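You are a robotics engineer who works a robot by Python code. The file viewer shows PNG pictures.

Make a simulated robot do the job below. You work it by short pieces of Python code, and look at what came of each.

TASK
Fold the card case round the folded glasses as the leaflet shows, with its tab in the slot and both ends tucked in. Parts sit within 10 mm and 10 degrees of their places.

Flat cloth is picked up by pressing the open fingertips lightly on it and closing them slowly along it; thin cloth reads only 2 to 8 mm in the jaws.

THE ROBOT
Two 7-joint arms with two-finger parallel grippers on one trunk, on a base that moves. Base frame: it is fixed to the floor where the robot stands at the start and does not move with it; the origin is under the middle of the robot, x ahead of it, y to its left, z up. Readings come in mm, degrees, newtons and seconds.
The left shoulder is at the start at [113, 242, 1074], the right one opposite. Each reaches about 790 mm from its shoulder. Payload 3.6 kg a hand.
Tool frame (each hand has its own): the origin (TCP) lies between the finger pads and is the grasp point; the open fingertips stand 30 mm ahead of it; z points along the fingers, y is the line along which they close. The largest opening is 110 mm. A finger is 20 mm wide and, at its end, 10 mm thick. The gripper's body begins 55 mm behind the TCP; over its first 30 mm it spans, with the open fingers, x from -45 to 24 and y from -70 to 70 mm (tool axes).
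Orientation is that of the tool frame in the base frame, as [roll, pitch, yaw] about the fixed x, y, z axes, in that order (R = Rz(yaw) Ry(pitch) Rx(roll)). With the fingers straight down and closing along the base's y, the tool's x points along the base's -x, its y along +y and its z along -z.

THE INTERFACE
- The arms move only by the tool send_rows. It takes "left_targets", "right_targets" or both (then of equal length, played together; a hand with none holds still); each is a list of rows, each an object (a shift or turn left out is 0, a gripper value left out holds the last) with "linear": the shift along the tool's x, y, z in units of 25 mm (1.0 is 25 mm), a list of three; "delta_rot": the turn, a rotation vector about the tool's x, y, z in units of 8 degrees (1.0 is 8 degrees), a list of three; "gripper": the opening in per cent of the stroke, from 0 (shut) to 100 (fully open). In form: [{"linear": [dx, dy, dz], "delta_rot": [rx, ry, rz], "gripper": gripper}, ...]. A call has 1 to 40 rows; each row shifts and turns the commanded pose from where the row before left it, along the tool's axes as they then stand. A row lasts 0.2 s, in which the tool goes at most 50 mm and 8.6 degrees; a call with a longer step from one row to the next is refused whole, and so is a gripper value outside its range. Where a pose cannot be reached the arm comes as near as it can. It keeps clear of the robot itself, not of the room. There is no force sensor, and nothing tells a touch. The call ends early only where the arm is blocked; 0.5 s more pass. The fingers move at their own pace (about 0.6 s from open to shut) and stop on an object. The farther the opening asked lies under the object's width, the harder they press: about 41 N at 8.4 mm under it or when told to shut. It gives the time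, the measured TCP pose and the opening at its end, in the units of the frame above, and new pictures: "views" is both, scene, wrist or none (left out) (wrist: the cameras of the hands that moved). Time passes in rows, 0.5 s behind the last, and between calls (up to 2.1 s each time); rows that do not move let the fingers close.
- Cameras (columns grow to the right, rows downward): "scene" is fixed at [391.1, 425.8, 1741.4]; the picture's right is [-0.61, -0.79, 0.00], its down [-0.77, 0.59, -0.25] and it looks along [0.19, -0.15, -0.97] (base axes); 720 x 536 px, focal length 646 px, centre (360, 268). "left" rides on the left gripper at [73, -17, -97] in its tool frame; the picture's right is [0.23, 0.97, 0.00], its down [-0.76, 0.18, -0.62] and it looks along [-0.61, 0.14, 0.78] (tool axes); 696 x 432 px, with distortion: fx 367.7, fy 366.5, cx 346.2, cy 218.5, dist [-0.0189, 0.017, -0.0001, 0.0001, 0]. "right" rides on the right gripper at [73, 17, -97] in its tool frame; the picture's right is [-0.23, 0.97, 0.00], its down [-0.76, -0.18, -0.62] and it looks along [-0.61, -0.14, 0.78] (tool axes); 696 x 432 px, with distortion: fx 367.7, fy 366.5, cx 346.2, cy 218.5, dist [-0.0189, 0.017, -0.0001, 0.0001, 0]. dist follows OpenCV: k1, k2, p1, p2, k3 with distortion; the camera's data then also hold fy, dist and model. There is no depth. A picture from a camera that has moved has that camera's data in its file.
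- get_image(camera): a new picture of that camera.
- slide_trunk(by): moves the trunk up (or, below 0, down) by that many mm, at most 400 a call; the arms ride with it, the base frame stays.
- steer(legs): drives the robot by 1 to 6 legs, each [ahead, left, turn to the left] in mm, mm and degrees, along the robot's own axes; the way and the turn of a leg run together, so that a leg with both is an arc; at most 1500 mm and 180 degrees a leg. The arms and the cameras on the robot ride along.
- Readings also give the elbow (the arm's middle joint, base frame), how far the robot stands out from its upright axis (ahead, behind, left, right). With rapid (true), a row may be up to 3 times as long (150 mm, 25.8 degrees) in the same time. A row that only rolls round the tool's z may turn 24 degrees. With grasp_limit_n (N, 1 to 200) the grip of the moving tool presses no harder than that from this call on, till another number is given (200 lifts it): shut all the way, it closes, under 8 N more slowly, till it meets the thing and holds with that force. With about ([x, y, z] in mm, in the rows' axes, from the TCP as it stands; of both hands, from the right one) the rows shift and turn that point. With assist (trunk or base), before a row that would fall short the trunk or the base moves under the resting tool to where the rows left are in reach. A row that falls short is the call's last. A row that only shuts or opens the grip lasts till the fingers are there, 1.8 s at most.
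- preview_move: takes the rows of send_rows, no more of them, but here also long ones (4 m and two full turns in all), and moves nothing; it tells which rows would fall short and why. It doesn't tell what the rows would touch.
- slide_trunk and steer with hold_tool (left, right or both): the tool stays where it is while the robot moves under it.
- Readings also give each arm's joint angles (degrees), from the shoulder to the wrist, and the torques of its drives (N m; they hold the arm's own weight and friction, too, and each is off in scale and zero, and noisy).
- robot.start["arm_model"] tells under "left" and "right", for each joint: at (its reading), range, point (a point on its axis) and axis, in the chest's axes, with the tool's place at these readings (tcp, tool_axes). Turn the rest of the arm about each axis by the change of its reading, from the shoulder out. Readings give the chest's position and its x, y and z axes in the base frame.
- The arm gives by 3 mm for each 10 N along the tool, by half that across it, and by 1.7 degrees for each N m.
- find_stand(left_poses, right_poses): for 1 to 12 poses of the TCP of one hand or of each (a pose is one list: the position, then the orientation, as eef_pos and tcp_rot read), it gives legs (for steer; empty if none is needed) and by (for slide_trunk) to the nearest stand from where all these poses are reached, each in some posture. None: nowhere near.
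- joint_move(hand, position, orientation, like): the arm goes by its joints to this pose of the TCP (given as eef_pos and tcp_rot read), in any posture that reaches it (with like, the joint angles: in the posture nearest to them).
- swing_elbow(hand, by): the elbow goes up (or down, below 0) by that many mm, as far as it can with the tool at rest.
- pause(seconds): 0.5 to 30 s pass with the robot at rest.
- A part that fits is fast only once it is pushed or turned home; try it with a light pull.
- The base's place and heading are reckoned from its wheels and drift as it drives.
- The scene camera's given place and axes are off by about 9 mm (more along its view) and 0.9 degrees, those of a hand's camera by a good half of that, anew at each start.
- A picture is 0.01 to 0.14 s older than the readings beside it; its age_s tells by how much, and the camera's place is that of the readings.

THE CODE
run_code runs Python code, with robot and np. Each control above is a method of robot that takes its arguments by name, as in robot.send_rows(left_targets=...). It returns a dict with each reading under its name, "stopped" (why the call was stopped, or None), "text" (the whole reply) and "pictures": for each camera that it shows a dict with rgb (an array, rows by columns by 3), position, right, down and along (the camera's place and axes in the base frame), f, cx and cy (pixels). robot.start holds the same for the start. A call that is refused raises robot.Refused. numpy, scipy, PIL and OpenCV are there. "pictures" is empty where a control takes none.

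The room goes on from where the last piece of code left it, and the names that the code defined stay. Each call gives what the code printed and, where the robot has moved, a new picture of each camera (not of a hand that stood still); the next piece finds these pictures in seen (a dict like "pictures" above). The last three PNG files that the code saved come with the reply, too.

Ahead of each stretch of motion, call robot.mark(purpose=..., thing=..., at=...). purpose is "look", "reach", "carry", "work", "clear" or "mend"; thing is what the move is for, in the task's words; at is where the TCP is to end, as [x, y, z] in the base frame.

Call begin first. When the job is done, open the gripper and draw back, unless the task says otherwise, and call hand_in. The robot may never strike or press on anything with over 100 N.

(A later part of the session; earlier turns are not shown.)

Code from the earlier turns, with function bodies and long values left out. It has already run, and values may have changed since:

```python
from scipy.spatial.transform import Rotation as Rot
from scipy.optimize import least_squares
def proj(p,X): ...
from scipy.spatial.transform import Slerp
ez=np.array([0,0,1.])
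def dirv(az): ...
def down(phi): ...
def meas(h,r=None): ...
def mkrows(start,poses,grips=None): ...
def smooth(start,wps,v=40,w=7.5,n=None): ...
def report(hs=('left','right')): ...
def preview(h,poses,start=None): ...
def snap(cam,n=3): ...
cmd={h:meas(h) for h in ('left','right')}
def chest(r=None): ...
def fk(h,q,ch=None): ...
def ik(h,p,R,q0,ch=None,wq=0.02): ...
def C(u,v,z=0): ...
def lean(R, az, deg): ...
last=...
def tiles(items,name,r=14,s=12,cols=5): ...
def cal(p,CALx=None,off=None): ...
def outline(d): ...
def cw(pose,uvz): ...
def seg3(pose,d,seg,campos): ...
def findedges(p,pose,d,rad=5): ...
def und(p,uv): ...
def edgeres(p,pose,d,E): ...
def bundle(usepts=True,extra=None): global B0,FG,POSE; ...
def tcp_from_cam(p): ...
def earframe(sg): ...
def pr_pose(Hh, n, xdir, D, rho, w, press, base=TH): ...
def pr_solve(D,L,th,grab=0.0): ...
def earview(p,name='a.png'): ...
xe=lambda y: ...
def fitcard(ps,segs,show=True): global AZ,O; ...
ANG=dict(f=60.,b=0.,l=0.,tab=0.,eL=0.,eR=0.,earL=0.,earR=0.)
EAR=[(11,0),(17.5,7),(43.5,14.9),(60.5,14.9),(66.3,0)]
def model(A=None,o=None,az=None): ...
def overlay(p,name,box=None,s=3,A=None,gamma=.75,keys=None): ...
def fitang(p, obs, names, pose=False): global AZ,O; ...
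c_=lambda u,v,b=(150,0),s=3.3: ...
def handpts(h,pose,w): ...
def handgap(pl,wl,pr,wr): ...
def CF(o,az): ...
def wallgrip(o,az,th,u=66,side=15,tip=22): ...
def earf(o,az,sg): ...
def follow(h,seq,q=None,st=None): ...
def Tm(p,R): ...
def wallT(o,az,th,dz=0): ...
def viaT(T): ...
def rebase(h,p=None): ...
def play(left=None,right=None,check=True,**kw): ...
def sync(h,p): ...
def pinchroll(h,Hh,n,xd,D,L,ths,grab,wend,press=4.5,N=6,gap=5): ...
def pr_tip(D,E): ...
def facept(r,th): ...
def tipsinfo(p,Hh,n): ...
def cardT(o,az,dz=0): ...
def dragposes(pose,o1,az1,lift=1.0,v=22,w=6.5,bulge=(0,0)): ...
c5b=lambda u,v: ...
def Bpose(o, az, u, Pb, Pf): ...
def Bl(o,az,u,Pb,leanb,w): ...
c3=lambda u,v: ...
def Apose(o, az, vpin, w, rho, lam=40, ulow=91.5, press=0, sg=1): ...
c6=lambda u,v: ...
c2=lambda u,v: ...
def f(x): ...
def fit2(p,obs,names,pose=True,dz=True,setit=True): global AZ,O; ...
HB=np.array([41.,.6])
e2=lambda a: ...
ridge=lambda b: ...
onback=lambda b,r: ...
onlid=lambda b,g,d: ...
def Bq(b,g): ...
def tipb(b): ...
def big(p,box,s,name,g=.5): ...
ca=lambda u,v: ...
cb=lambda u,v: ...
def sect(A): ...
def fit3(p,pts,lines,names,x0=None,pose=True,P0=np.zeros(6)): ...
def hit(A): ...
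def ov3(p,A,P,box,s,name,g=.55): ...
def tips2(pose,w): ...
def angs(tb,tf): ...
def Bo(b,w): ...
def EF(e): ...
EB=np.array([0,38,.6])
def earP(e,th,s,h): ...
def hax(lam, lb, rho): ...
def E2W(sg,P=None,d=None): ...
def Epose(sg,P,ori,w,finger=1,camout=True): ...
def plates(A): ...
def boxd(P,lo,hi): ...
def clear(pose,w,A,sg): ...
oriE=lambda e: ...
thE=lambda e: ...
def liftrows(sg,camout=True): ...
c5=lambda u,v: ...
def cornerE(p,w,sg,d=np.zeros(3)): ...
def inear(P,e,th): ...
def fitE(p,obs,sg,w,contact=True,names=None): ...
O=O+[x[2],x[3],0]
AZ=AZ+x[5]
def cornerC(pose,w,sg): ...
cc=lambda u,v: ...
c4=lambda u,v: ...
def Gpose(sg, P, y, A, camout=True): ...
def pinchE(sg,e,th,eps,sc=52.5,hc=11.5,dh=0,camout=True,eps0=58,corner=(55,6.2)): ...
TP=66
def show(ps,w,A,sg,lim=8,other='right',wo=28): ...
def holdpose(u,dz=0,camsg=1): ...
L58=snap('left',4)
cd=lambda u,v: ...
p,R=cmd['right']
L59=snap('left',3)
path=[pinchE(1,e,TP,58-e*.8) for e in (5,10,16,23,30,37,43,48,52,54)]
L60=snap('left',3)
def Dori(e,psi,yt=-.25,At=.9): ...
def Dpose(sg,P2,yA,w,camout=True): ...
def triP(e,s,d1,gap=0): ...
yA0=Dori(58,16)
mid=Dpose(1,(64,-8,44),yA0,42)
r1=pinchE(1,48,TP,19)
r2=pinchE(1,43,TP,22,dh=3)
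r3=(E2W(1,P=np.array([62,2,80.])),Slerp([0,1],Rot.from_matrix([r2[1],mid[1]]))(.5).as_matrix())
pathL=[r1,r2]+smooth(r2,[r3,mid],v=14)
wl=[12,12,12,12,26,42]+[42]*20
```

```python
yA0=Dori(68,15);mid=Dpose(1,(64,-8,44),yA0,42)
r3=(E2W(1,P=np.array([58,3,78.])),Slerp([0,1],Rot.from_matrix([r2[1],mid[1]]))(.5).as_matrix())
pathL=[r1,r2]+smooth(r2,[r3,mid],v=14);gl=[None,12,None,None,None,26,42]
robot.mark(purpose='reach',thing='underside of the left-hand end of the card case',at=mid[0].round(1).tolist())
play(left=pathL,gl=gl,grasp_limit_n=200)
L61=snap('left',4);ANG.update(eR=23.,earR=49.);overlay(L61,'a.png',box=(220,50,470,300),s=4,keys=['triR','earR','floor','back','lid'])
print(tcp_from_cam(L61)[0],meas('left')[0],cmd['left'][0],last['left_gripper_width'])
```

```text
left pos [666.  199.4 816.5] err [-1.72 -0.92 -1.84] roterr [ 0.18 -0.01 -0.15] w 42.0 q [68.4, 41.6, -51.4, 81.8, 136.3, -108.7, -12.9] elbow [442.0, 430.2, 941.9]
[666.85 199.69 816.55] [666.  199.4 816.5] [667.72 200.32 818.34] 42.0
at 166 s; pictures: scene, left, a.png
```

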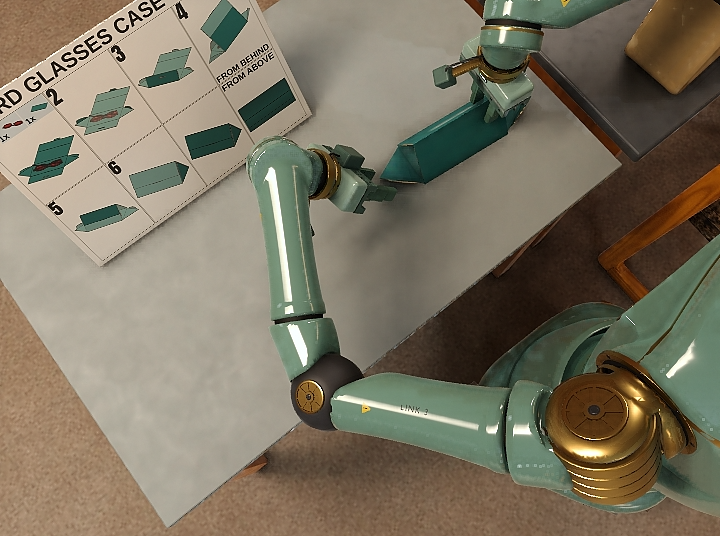

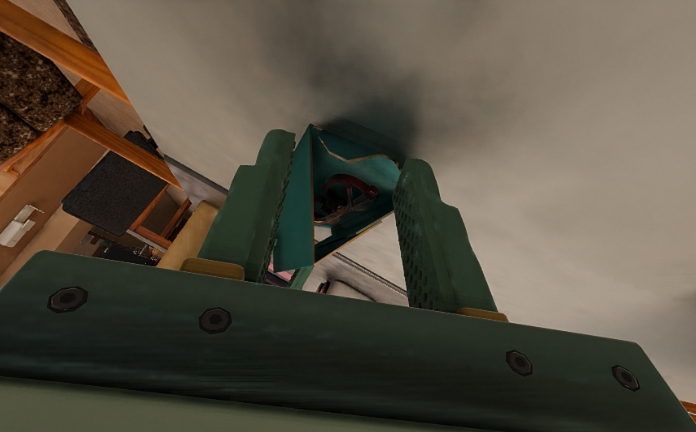

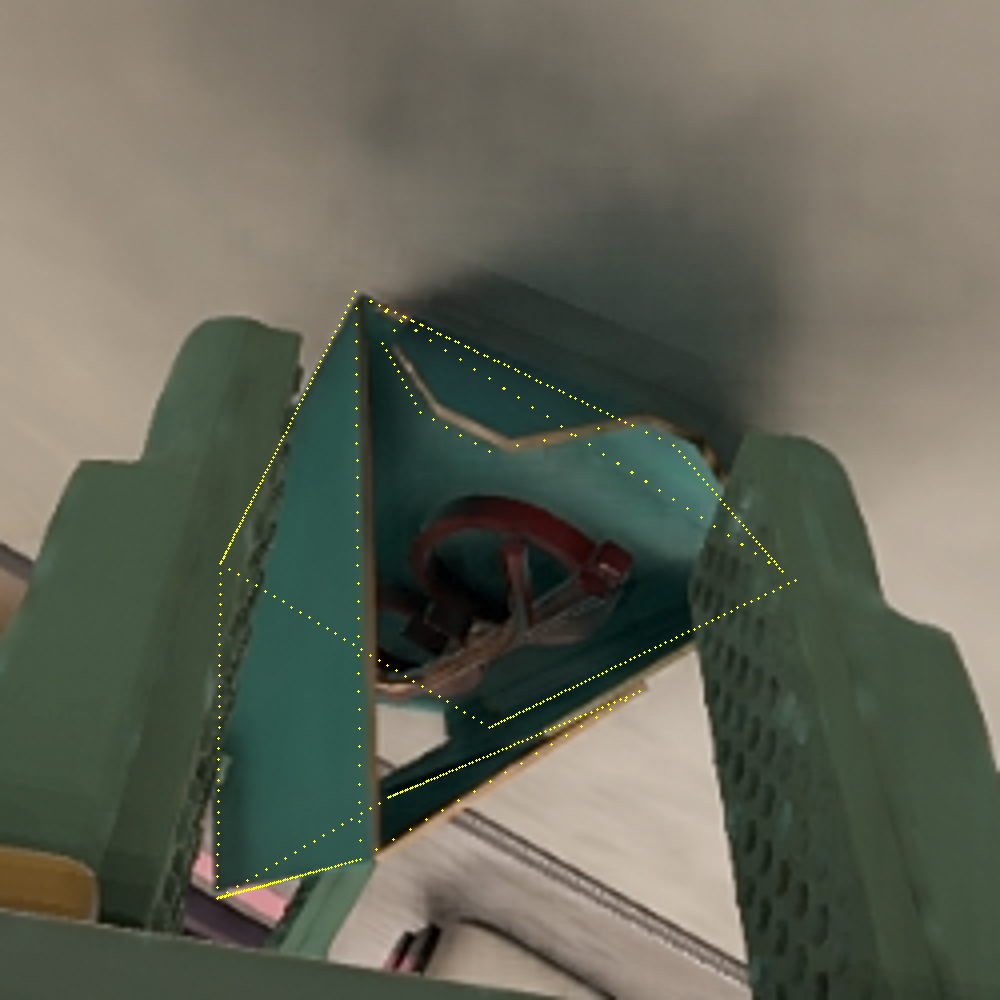

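```python
ce=lambda u,v:c_(u,v,(220,50),4)
obs=[('floor',2,ce(361,296)),('back',2,ce(375,857)),('back',3,ce(221,892)),('lid',2,ce(645,686)),('earR',3,ce(514,445)),('earR',2,ce(440,411)),('earR',1,ce(396,345)),('earR',4,ce(642,420)),('triR',1,ce(708,443))]
x=fit2(L61,obs,['eR','earR'])
cmd['left']=(tcp_from_cam(L61)[0]-[0,0,x[5]],cmd['left'][1])
def pushed(ps,w,sg,e0=15,th=49):
    # the angle to which finger 2 lifts the end
    k='R' if sg>0 else 'L'
    for e in np.arange(e0,100,2.):
        c=clear(ps,w,{'e'+k:e,'ear'+k:th},sg)
        if c['f2tri']>-.1 and c['f2ear']>-.1: return e,c
for P2 in ((64,-6,15),(56,-6,15),(50,-6,18),(45,-6,24),(38,-5,30),(30,-4,33),(23,-4,33)):
    e,c=pushed(Dpose(1,P2,yA0,42),42,1,e0=21);print(P2,e,{k:float(v) for k,v in c.items() if v<10 or k=='camz'})
for e,th,psi,w,At in((58,49,15,26,.9),(60,70,19,22,.9),(62,108,27,17.5,.9),(74,108,27,17.5,.9)):
    yA=Dori(max(e,68),psi);P2=triP(e,54,17);ps=Dpose(1,P2,yA,w);print(e,P2.round(1),inear(P2+w*yA[0],e,th),end=' ');show(ps,w,{'eR':e,'earR':th},1)
```

```text
{'eR': 21.5, 'earR': 48.5} d [ 0.42 -2.26 -0.76 -1.48] res [ 1.7 -0.3 -0.7  0.1 -0.8  0.   0.3  1.5  0.1  0.4  0.3 -0.5  0.4 -0.2  1.4 -0.2 -2.7 -0.6  0.  -0.  -0.  -0.4]
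[665.8   28.06 750.  ] 175.32028996063354
(64, -6, 15) 21.0 {'f2tri': 9.9, 'tipz': 0.7, 'camz': 43.0}
(56, -6, 15) 21.0 {'f2tri': 5.3, 'tipz': 0.7, 'camz': 43.0}
(50, -6, 18) 21.0 {'f2ear': 9.9, 'f2tri': 0.0, 'tipz': 3.7, 'camz': 46.0}
(45, -6, 24) 31.0 {'f2tri': 1.1, 'tipz': 9.7, 'camz': 52.0}
(38, -5, 30) 41.0 {'f2tri': 1.0, 'camz': 58.0}
(30, -4, 33) 21.0 {'f2ear': 6.9, 'f2tri': 0.0, 'camz': 61.0}
(23, -4, 33) 21.0 {'f2tri': 2.5, 'camz': 61.0}
58 [20.7 -3.8 32.6] [46.4  9.6 -0.1] {'f1ear': -0.0, 'f1tri': 7.6, 'f2tri': 0.1, 'camz': 58.0} hands 80.3
60 [19.6 -3.8 33.3] [47.6  7.5 -0.5] {'f1ear': -0.5, 'f1tri': 3.9, 'f2tri': 0.1, 'camz': 60.0} hands 73.5
62 [18.4 -3.8 34. ] [48.9  7.8 -0.5] {'f1ear': -0.4, 'f1tri': 0.3, 'f2tri': 0.1, 'camz': 64.0} hands 60.2
74 [11.1 -3.8 37.1] [49.6  7.3 -0.2] {'f1ear': -0.2, 'f1tri': 0.2, 'f1bac': 2.2, 'f2tri': 0.1, 'camz': 77.0} hands 44.0
at 166 s; pictures: none, as the robot has not moved
```

```python
wp=[Dpose(1,P2,yA0,42) for P2 in((64,-7,28),(58,-6,18),(50,-6,18.5),(45.5,-6,24),(39,-5.5,30),(31,-4.5,32.5))]+[Dpose(1,triP(56,54,17),yA0,42)]
path=smooth(cmd['left'],wp,v=8);n=len(path);print(n)
ws=[42]*(n-3)+[38,34,30.5]
path=[(p-(42-w)/2*E2W(1,d=yA0[0]),R) for (p,R),w in zip(path,ws)]
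robot.mark(purpose='work',thing='left-hand end of the card case',at=path[-1][0].round(1).tolist())
play(left=path+[path[-1]],gl=[None]*(n-2)+ws[-3:])
L62=snap('left',4);ANG.update(eR=56.,earR=49.);overlay(L62,'a.png',box=(240,50,470,290),s=5,keys=['triR','earR','floor','back','lid'])
print(tcp_from_cam(L62)[0],meas('left')[0],cmd['left'][0],last['left_gripper_width'])
```

```text
11
left pos [667.6 154.8 802.2] err [-0.63 -1.85 -2.1 ] roterr [0.37 0.05 0.2 ] w 30.1 q [68.1, 36.1, -52.9, 81.3, 131.4, -105.4, -11.5] elbow [454.1, 410.1, 929.7]
[667.49 156.05 801.85] [667.6 154.8 802.2] [668.23 156.65 804.3 ] 30.1
at 169 s; pictures: scene, left, a.png
```

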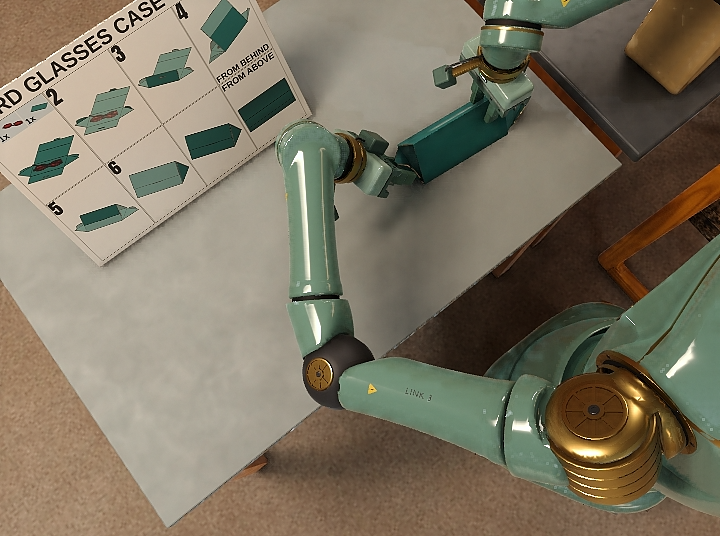

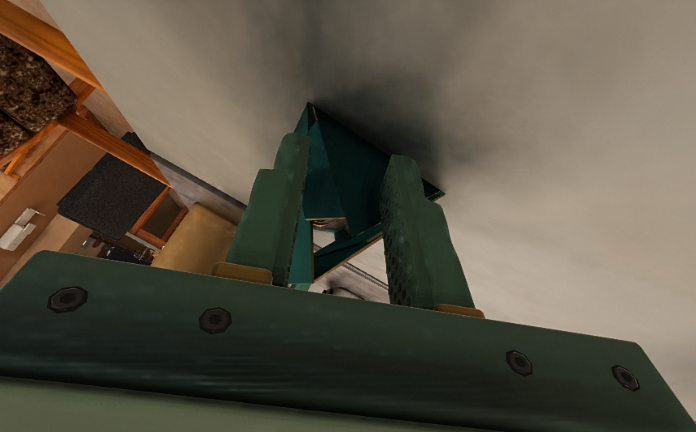

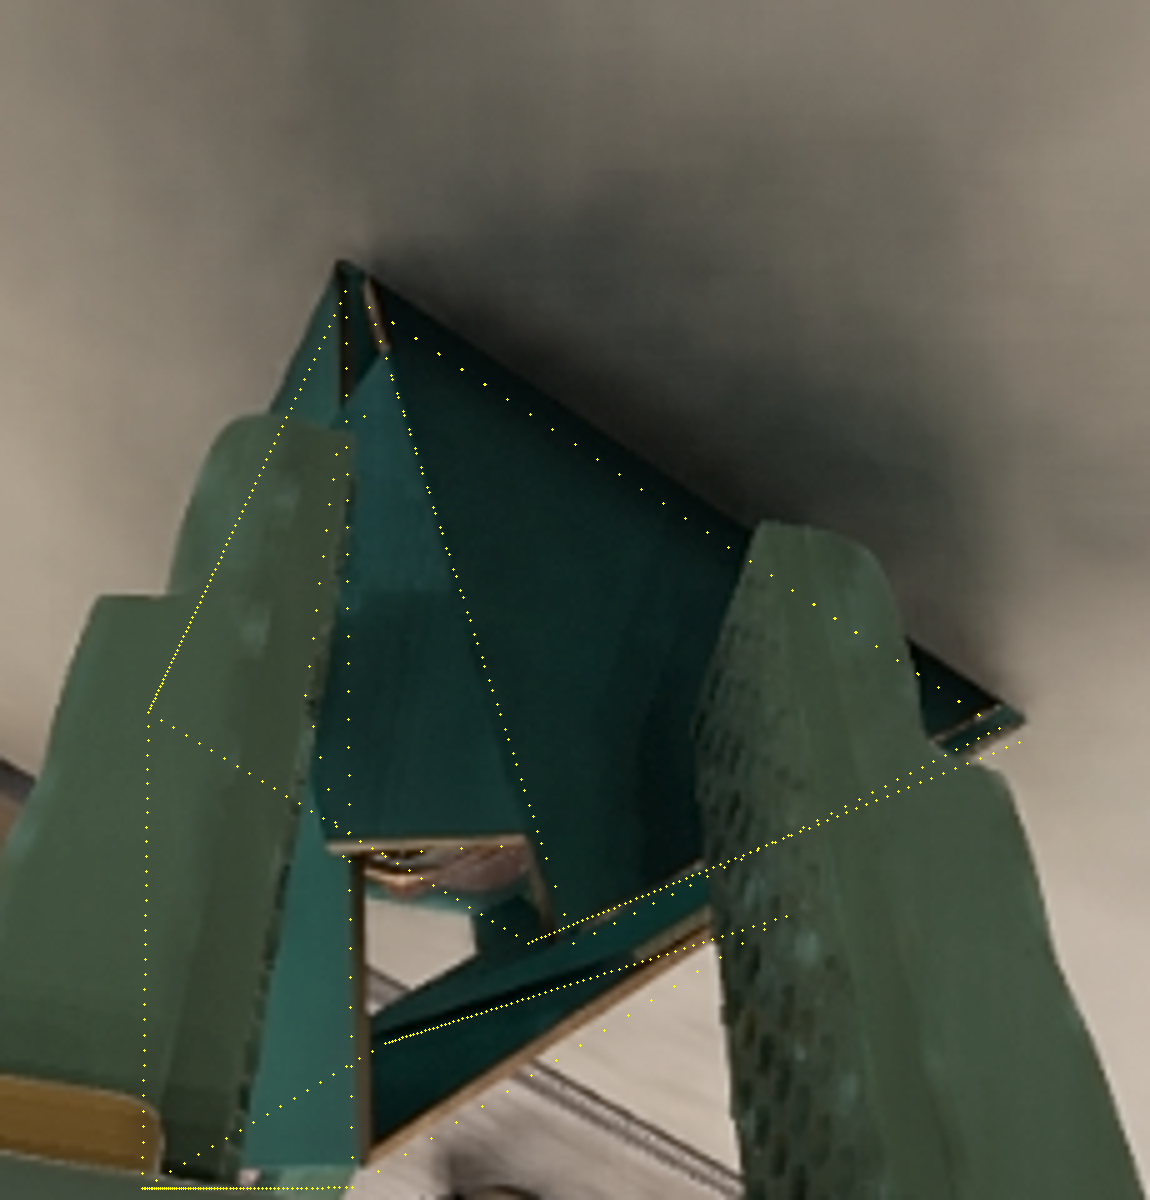

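```python
cf=lambda u,v:c_(u,v,(240,50),5)
def corner2(T,R,w,sg):
    sb=np.sign(R[:,1]@dirv(AZ));sx=np.sign(R[:,0]@dirv(AZ-90)*sg)
    X=T-sb*w/2*R[:,1]-9.6*sx*R[:,0]+30*R[:,2]-C(sg*82.5,0,0);return np.array([X@dirv(AZ-90)*sg,X@dirv(AZ),X[2]])
def fitD(p,obs,sg,w,contact=1.0):
    global O,AZ
    k='R' if sg>0 else 'L';names=['e'+k,'ear'+k];T,R=tcp_from_cam(p)
    def f(x):
        M=model(dict(zip(names,x[:2])),O,AZ+x[5]);q=cal(p);q['position']=q['position']+x[2:5]
        r=[proj(q,M[kk][i])[0]-uv for kk,i,uv in obs]+[x[2:]*[.2,.2,.2,1.]]
        P=corner2(T+x[2:5],R,w,sg)+[0,np.radians(x[5])*90*sg*-1,0]
        return np.concatenate(r+[[contact*((P-EB)@EF(x[0])[2]-.6)]])
    s=least_squares(f,[ANG[q] for q in names]+[0,0,0,0]);x=s.x;ANG.update(zip(names,map(float,x[:2])));AZ=AZ+x[5]
    Tt=T+x[2:5];P=corner2(Tt,R,w,sg);t,n,N=EF(x[0])
    print(dict(zip(names,x[:2].round(1).tolist())),'hand shift, daz',x[2:].round(1),'res',s.fun.round(1),'\ncorner2',P.round(1),'s,n,N',((P-EB)@np.array([t,n,N]).T).round(1),'hand-cmd',(Tt-cmd['left' if sg>0 else 'right'][0]).round(1));return Tt
obs=[('floor',2,cf(341,262)),('triR',2,cf(370,281)),('floor',1,cf(1023,718)),('triR',0,cf(1002,706)),('triR',1,cf(553,930)),('earR',4,cf(527,839)),('earR',3,cf(330,849)),('earR',0,cf(387,350)),('back',2,cf(366,1160))]
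az0=AZ;Tt=fitD(L62,obs,1,30.5,0);AZ=az0;Tt=fitD(L62,obs,1,30.5)
```

```text
{'eR': 58.9, 'earR': 51.3} hand shift, daz [ 1.1 -1.4  1.9  0. ] res [ 1.2  0.3  0.2 -0.3  0.2 -0.1  0.2 -0.5 -0.1  1.2 -0.6 -1.   0.7 -0.7  1.   0.9 -2.5  0.2  0.2 -0.3  0.4  0.   0. ] 
corner2 [20.  -4.5 31.1] s,n,N [ 52.9 -18.3   1.4] hand-cmd [ 0.4 -2.  -0.6]
{'eR': 58.8, 'earR': 51.4} hand shift, daz [ 1.1 -1.6  1.8  0.1] res [ 1.1  0.2  0.1 -0.4  0.3 -0.1  0.3 -0.5 -0.   1.2 -0.5 -1.1  0.7 -0.7  0.9  0.8 -2.6  0.4  0.2 -0.3  0.4  0.1  0.6] 
corner2 [19.8 -4.5 31. ] s,n,N [ 52.7 -18.5   1.2] hand-cmd [ 0.4 -2.2 -0.7]
at 169 s; pictures: none, as the robot has not moved
```

```python
cmd['left']=(Tt,cmd['left'][1])
seq=[(59,15,27.1),(60,17.5,23.8),(61,22,20.5),(62,28,17.2)]
path=[Dpose(1,triP(e,53.5,17),Dori(68,psi),w) for e,psi,w in seq]
robot.mark(purpose='work',thing='ear of the left-hand end of the card case',at=path[-1][0].round(1).tolist())
play(left=path+[path[-1]],gl=[None]+[s[2] for s in seq])
L63=snap('left',4);ANG.update(eR=62.,earR=108.);overlay(L63,'a.png',box=(240,50,470,290),s=5,keys=['triR','earR','floor','back','lid'],gamma=.6)
print(tcp_from_cam(L63)[0],meas('left')[0],cmd['left'][0],last['left_gripper_width'])
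```

```text
left pos [669.6 150.5 804.1] err [-1.3   0.56 -2.9 ] roterr [ 0.08 -0.07  0.09] w 17.7 q [70.4, 37.1, -56.3, 85.1, 126.3, -101.9, 2.6] elbow [459.2, 410.1, 940.1]
[669.3  151.44 805.74] [669.6 150.5 804.1] [670.9  149.94 807.  ] 17.7
at 171 s; pictures: scene, left, a.png
```

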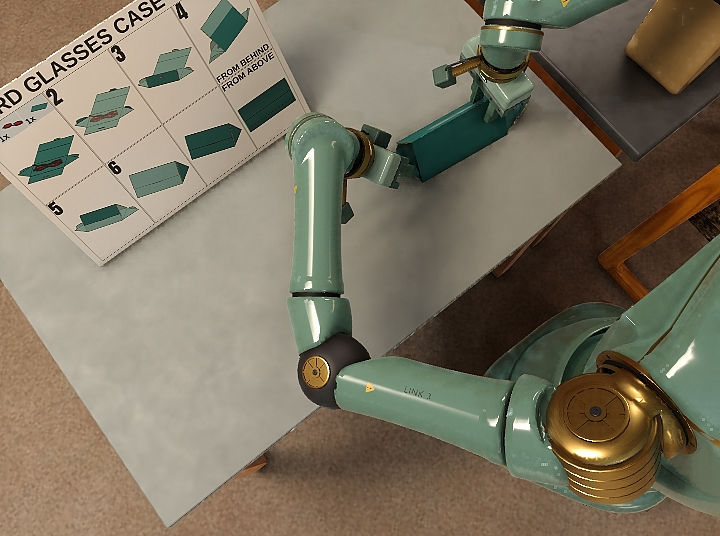

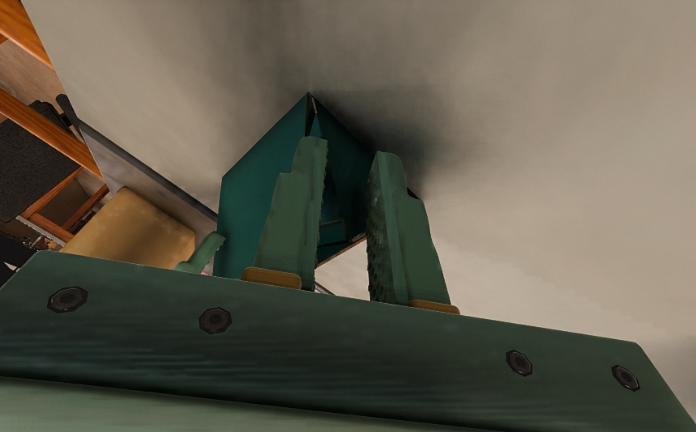

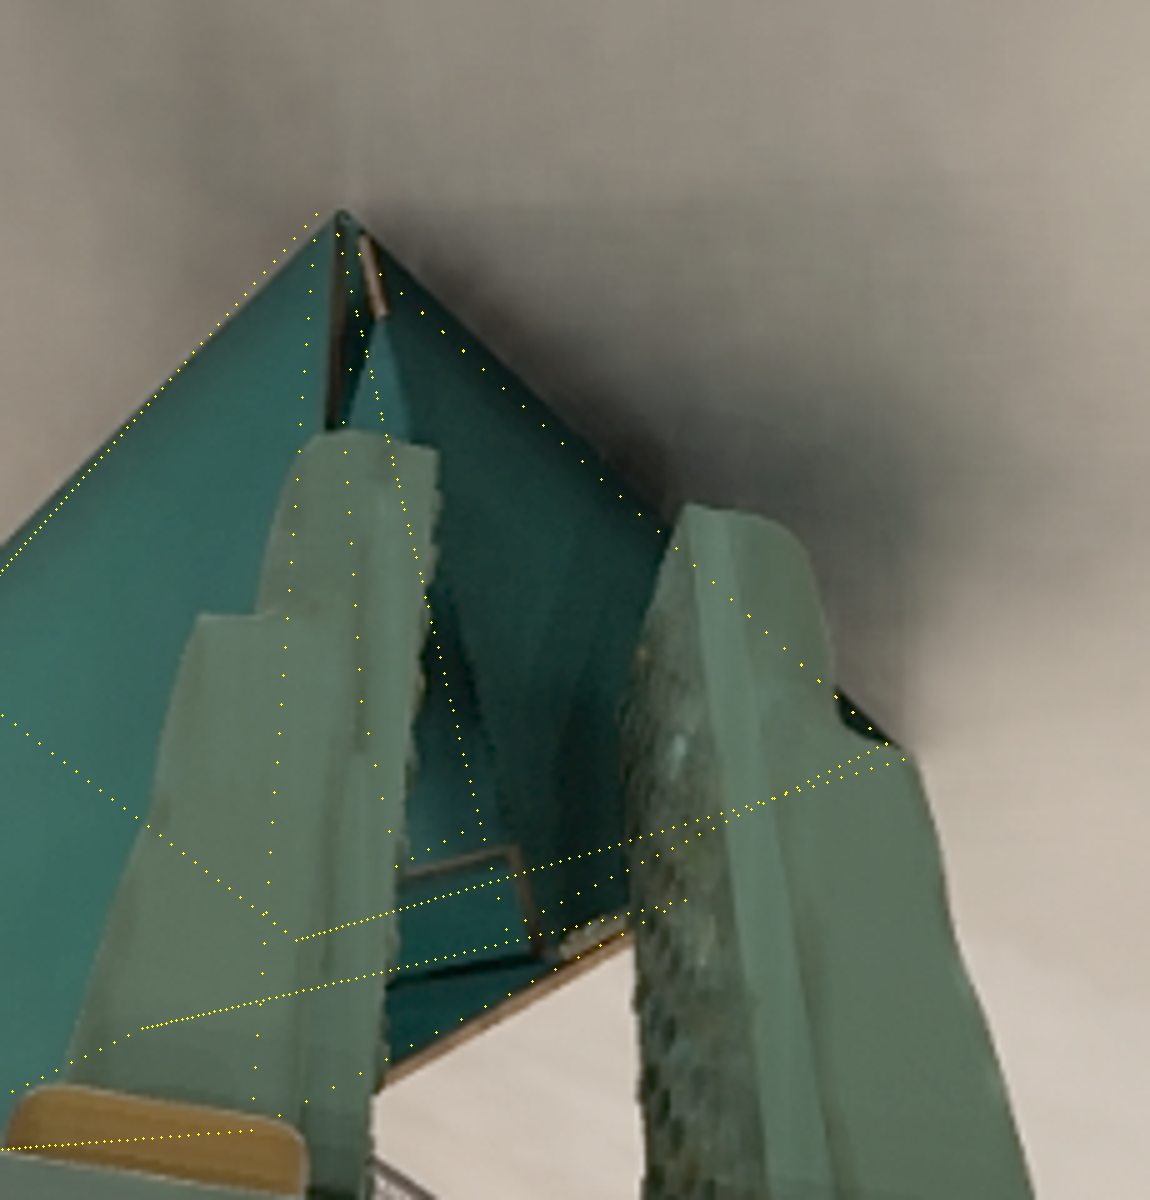

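```python
def fitD2(p,obs,lines,sg,w,contact=1.0):
    global O,AZ
    k='R' if sg>0 else 'L';names=['e'+k,'ear'+k];T,R=tcp_from_cam(p)
    def f(x):
        M=model(dict(zip(names,x[:2])),O,AZ+x[5]);q=cal(p);q['position']=q['position']+x[2:5]
        r=[proj(q,M[kk][i])[0]-uv for kk,i,uv in obs]
        for kk,i,j,uv in lines:
            a_,b_=proj(q,np.array([M[kk][i],M[kk][j]]));t=(b_-a_)/np.linalg.norm(b_-a_);r.append([t[0]*(uv-a_)[1]-t[1]*(uv-a_)[0]])
        r+=[x[2:]*[.2,.2,.2,1.]];P=corner2(T+x[2:5],R,w,sg)
        return np.concatenate(r+[[contact*((P-EB)@EF(x[0])[2]-.9)]])
    s=least_squares(f,[ANG[q] for q in names]+[0,0,0,0]);x=s.x;ANG.update(zip(names,map(float,x[:2])));AZ=AZ+x[5]
    Tt=T+x[2:5];P=corner2(Tt,R,w,sg);t,n,N=EF(x[0]);P1_=corner2(Tt,R,-w,sg)
    print(dict(zip(names,x[:2].round(1).tolist())),'hand shift, daz',x[2:].round(1),'res',s.fun.round(1),'\ncorner2',P.round(1),'s,n,N',((P-EB)@np.array([t,n,N]).T).round(1),'corner1',P1_.round(1),inear(P1_,x[0],x[1]),'hand-cmd',(Tt-cmd['left' if sg>0 else 'right'][0]).round(1));return Tt
obs=[('floor',2,cf(340,212)),('triR',2,cf(362,238)),('triR',1,cf(540,950)),('earR',4,cf(513,848)),('earR',0,cf(383,314)),('floor',3,(221.5,177))]
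lines=[('earR',4,3,cf(400,876)),('lid',1,2,cf(385,1083)),('lid',1,2,cf(628,932)),('back',1,2,cf(331,425)),('floor',1,2,cf(885,737))]
Tt=fitD2(L63,obs,lines,1,17.2)
big(L63,(290,180,390,270),12,'a.png',.5)
```

```text
{'eR': 62.5, 'earR': 101.1} hand shift, daz [ 1.3 -1.4  0.2 -2. ] res [ 0.4 -0.   0.4 -0.9 -0.4  0.1 -0.2 -1.3  0.3  0.7  0.4  0.1 -0.   0.9 -2.6 -0.9  0.5  0.3 -0.3  0.  -2.   0.5] 
corner2 [18.3  0.3 32.5] s,n,N [ 50.7 -14.    1.4] corner1 [11.9 15.  38.9] [45.7  7.   0.7] hand-cmd [-0.3  0.1 -1.1]
at 171 s; pictures: a.png
```

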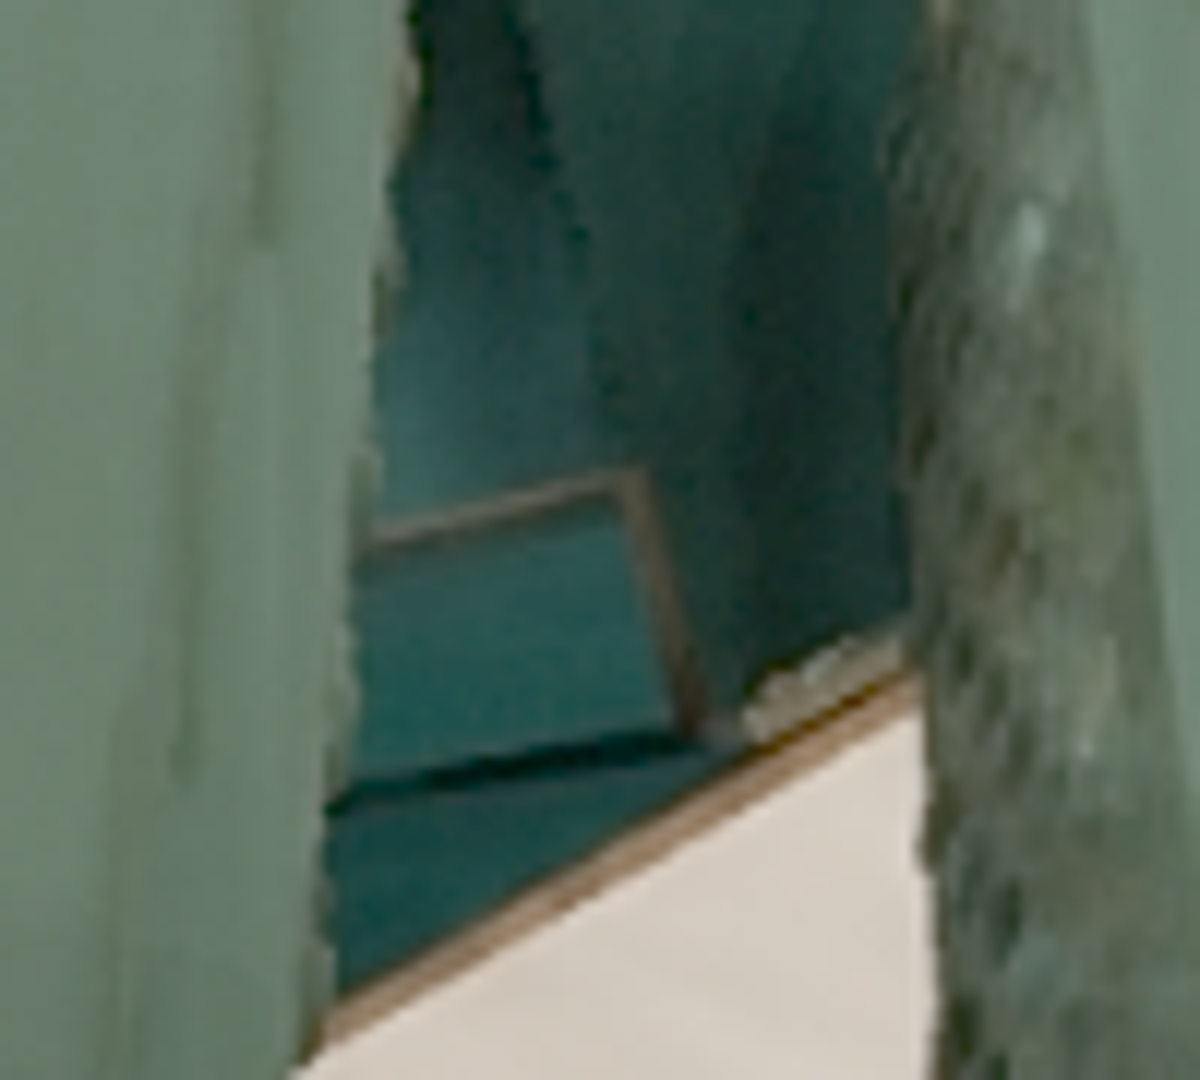

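```python
cmd['left']=(Tt,cmd['left'][1])
yA1=(np.array([cmd['left'][1][:,1]@v for v in(dirv(AZ-90),dirv(AZ),ez)])*-1,np.array([-cmd['left'][1][:,2]@v for v in(dirv(AZ-90),dirv(AZ),ez)]));print(np.round(yA1,2),np.round(Dori(68,28),2))
seq=[(62.5,52,15.7,68),(63,52.5,17,68),(66,53,17,69),(69.5,53.5,17,70),(72.5,54,17,71)]
path=[Dpose(1,triP(e,s_,d1),Dori(eo,28),17.2) for e,s_,d1,eo in seq]
show(path[-1],17.2,{'eR':72.5,'earR':108},1)
p,R=cmd['right']
robot.mark(purpose='work',thing='ear under the back wall of the card case',at=path[-1][0].round(1).tolist())
play(left=path,right=[(p-2*ez,R)])
L64=snap('left',4);ANG.update(eR=72.5,earR=105.);overlay(L64,'a.png',box=(240,50,470,290),s=5,keys=['triR','earR','floor','back','lid'],gamma=.6)
SC64=snap('scene',6);big(SC64,(380,130,450,195),16,'b.png',.55)
print(tcp_from_cam(L64)[0],meas('left')[0],cmd['left'][0],last['left_gripper_width'])
```

```text
[[-0.37  0.85  0.37]
 [ 0.57 -0.11  0.82]] [[-0.34  0.86  0.37]
 [ 0.56 -0.13  0.82]]
{'f1ear': -0.5, 'f1tri': 0.1, 'f1bac': 3.2, 'f2tri': 0.0, 'camz': 73.0} hands 47.4
left pos [674.  144.  809.2] err [-0.63  1.74 -2.05] roterr [ 0.11  0.02 -0.25] w 17.8 q [73.4, 35.0, -58.5, 83.4, 126.7, -105.2, 4.2] elbow [471.6, 405.0, 946.9]
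right pos [663.2 -23.3 828.2] err [ 2.13 -0.3   4.07] roterr [-0.13 -0.29 -0.48] w 28.8 q [110.1, 12.0, -107.1, 84.9, -109.9, 88.7, -38.8] elbow [546.0, -276.4, 1091.5]
[672.88 144.82 811.04] [674.  144.  809.2] [674.63 142.26 811.25] 17.8
at 172 s; pictures: scene, left, a.png, b.png
```

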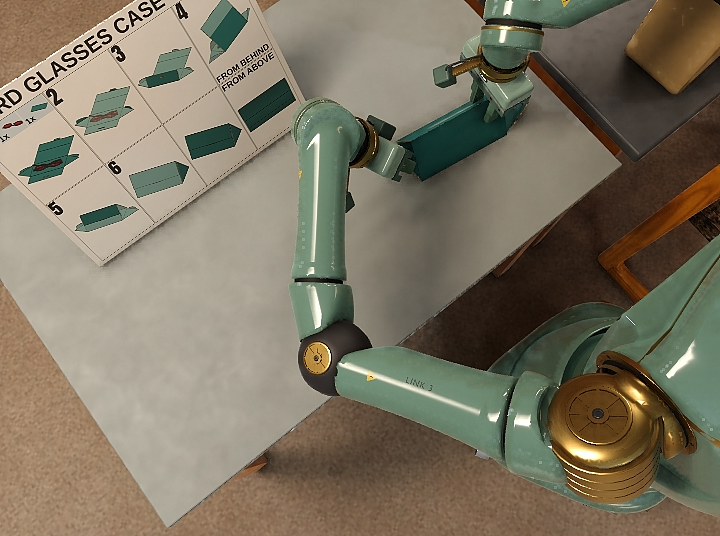

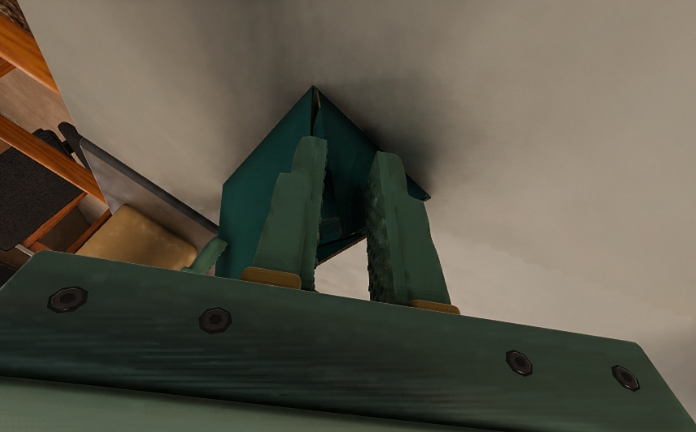

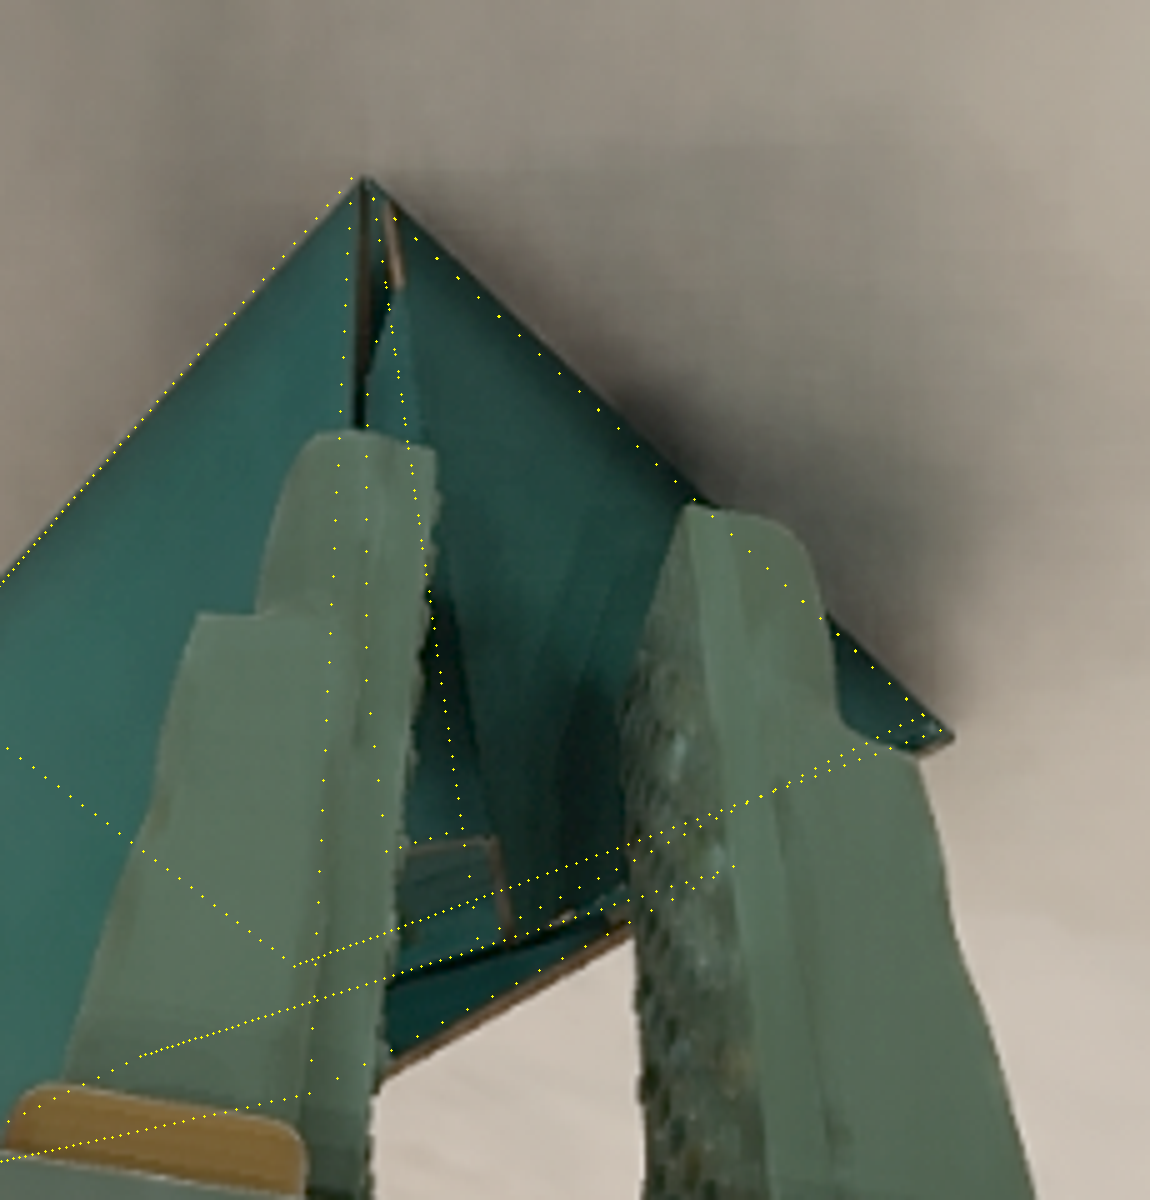

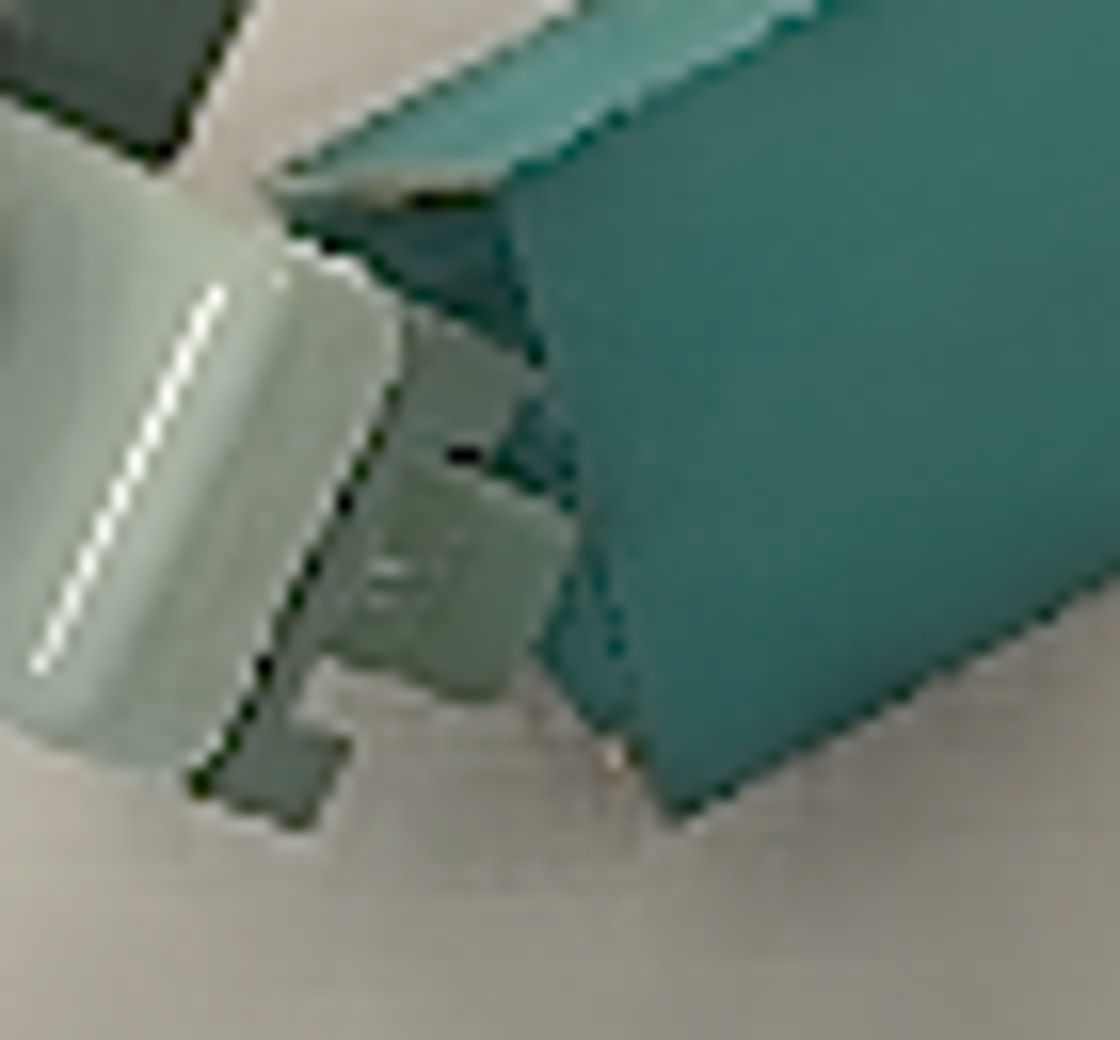

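```python
obs=[('floor',2,cf(363,177)),('triR',2,cf(389,206)),('triR',1,cf(509,940)),('earR',4,cf(493,841)),('earR',0,cf(400,287)),('earR',1,cf(370,378)),('floor',1,cf(953,737)),('triR',0,cf(932,722)),('floor',3,(223.5,185))]
lines=[('earR',4,3,cf(410,851)),('lid',1,2,cf(385,1078)),('lid',1,2,cf(628,930)),('back',1,2,cf(357,425))]
Tt=fitD2(L64,obs,lines,1,17.2)
def earin(sg,th=None):
    k='R' if sg>0 else 'L';e=ANG['e'+k];th=th or ANG['ear'+k]
    return [(round(float(P[0]),1),round(float((P[1:]-HB)@e2(30)),1)) for P in (earP(e,th,s_,h_) for s_,h_ in EAR[1:4])]
print(earin(1),earin(1,88))
show((Tt,cmd['left'][1]),17.2,{},1)
big(L64,(295,80,345,145),18,'a.png',.45)
```

```text
{'eR': 71.4, 'earR': 92.4} hand shift, daz [-0.3 -1.6 -0.6 -0.6] res [ 0.7  0.2 -0.  -1.3 -0.1  0.8 -0.5 -1.6  0.6  0.2 -0.4  2.7 -0.1  0.1  0.7 -0.1 -0.6  0.2 -1.   1.2 -1.7 -0.3 -0.1 -0.3 -0.1 -0.6 -0.2] 
corner2 [12.7 -0.6 36. ] s,n,N [ 51.9 -14.4   0.7] corner1 [ 6.4 14.3 42. ] [47.6  7.1 -0. ] hand-cmd [-2.   1.  -0.8]
[(-1.8, -1.6), (-2.1, -1.4), (2.6, -1.8)] [(-1.6, -1.1), (-1.9, -0.3), (2.8, -0.7)]
{'f1ear': -0.2, 'f1tri': 2.3, 'f1bac': 4.5, 'f2tri': 0.3, 'camz': 72.0} hands 49.5
at 172 s; pictures: a.png
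```

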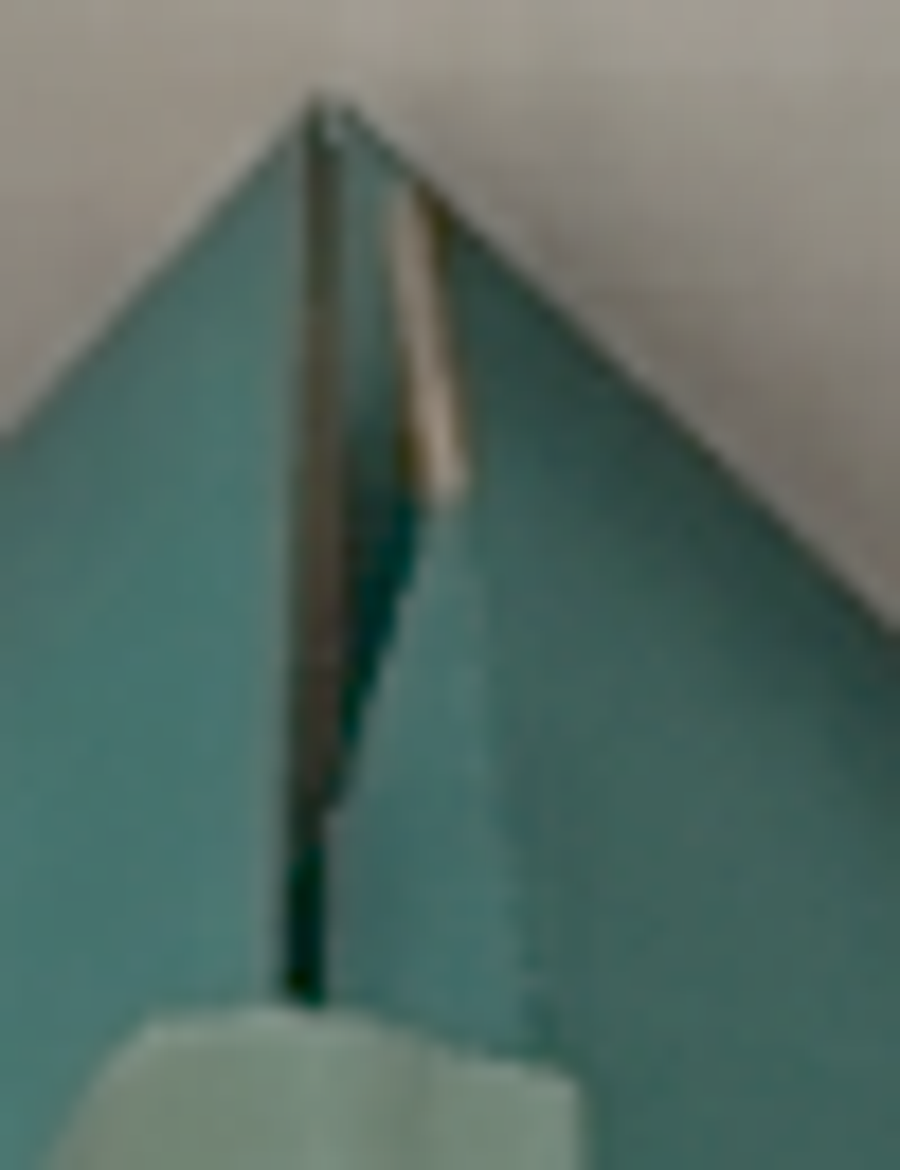

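```python
cmd['left']=(Tt,cmd['left'][1])
path=[Dpose(1,triP(e,s_,d1),Dori(eo,28),17.2) for e,s_,d1,eo in[(72.5,53,16,72),(74.5,53.5,16.2,73),(76.3,54,16.2,74)]]
show(path[-1],17.2,{'eR':76.3,'earR':104},1)
robot.mark(purpose='work',thing='ear under the back wall of the card case',at=path[-1][0].round(1).tolist())
play(left=path)
L65=snap('left',6);ANG.update(eR=76.,earR=100.);overlay(L65,'a.png',box=(240,50,470,290),s=5,keys=['triR','earR','floor','back','lid'],gamma=.6)
SC65=snap('scene',6);big(SC65,(380,130,450,195),16,'b.png',.55);big(L65,(295,75,345,140),18,'c.png',.45)
print(tcp_from_cam(L65)[0],meas('left')[0],cmd['left'][0],last['left_gripper_width'])
```

```text
{'f1ear': -0.2, 'f1tri': 0.8, 'f1bac': 1.0, 'f2tri': 0.1, 'camz': 79.0} hands 41.1
left pos [675.9 141.4 812.1] err [ 1.18  2.76 -1.27] roterr [ 0.07  0.22 -0.16] w 17.7 q [75.5, 33.8, -60.4, 83.2, 126.1, -107.0, 6.8] elbow [478.0, 396.2, 951.0]
[674.63 141.88 814.42] [675.9 141.4 812.1] [674.72 138.64 813.37] 17.7
at 173 s; pictures: scene, left, a.png, b.png, c.png
```

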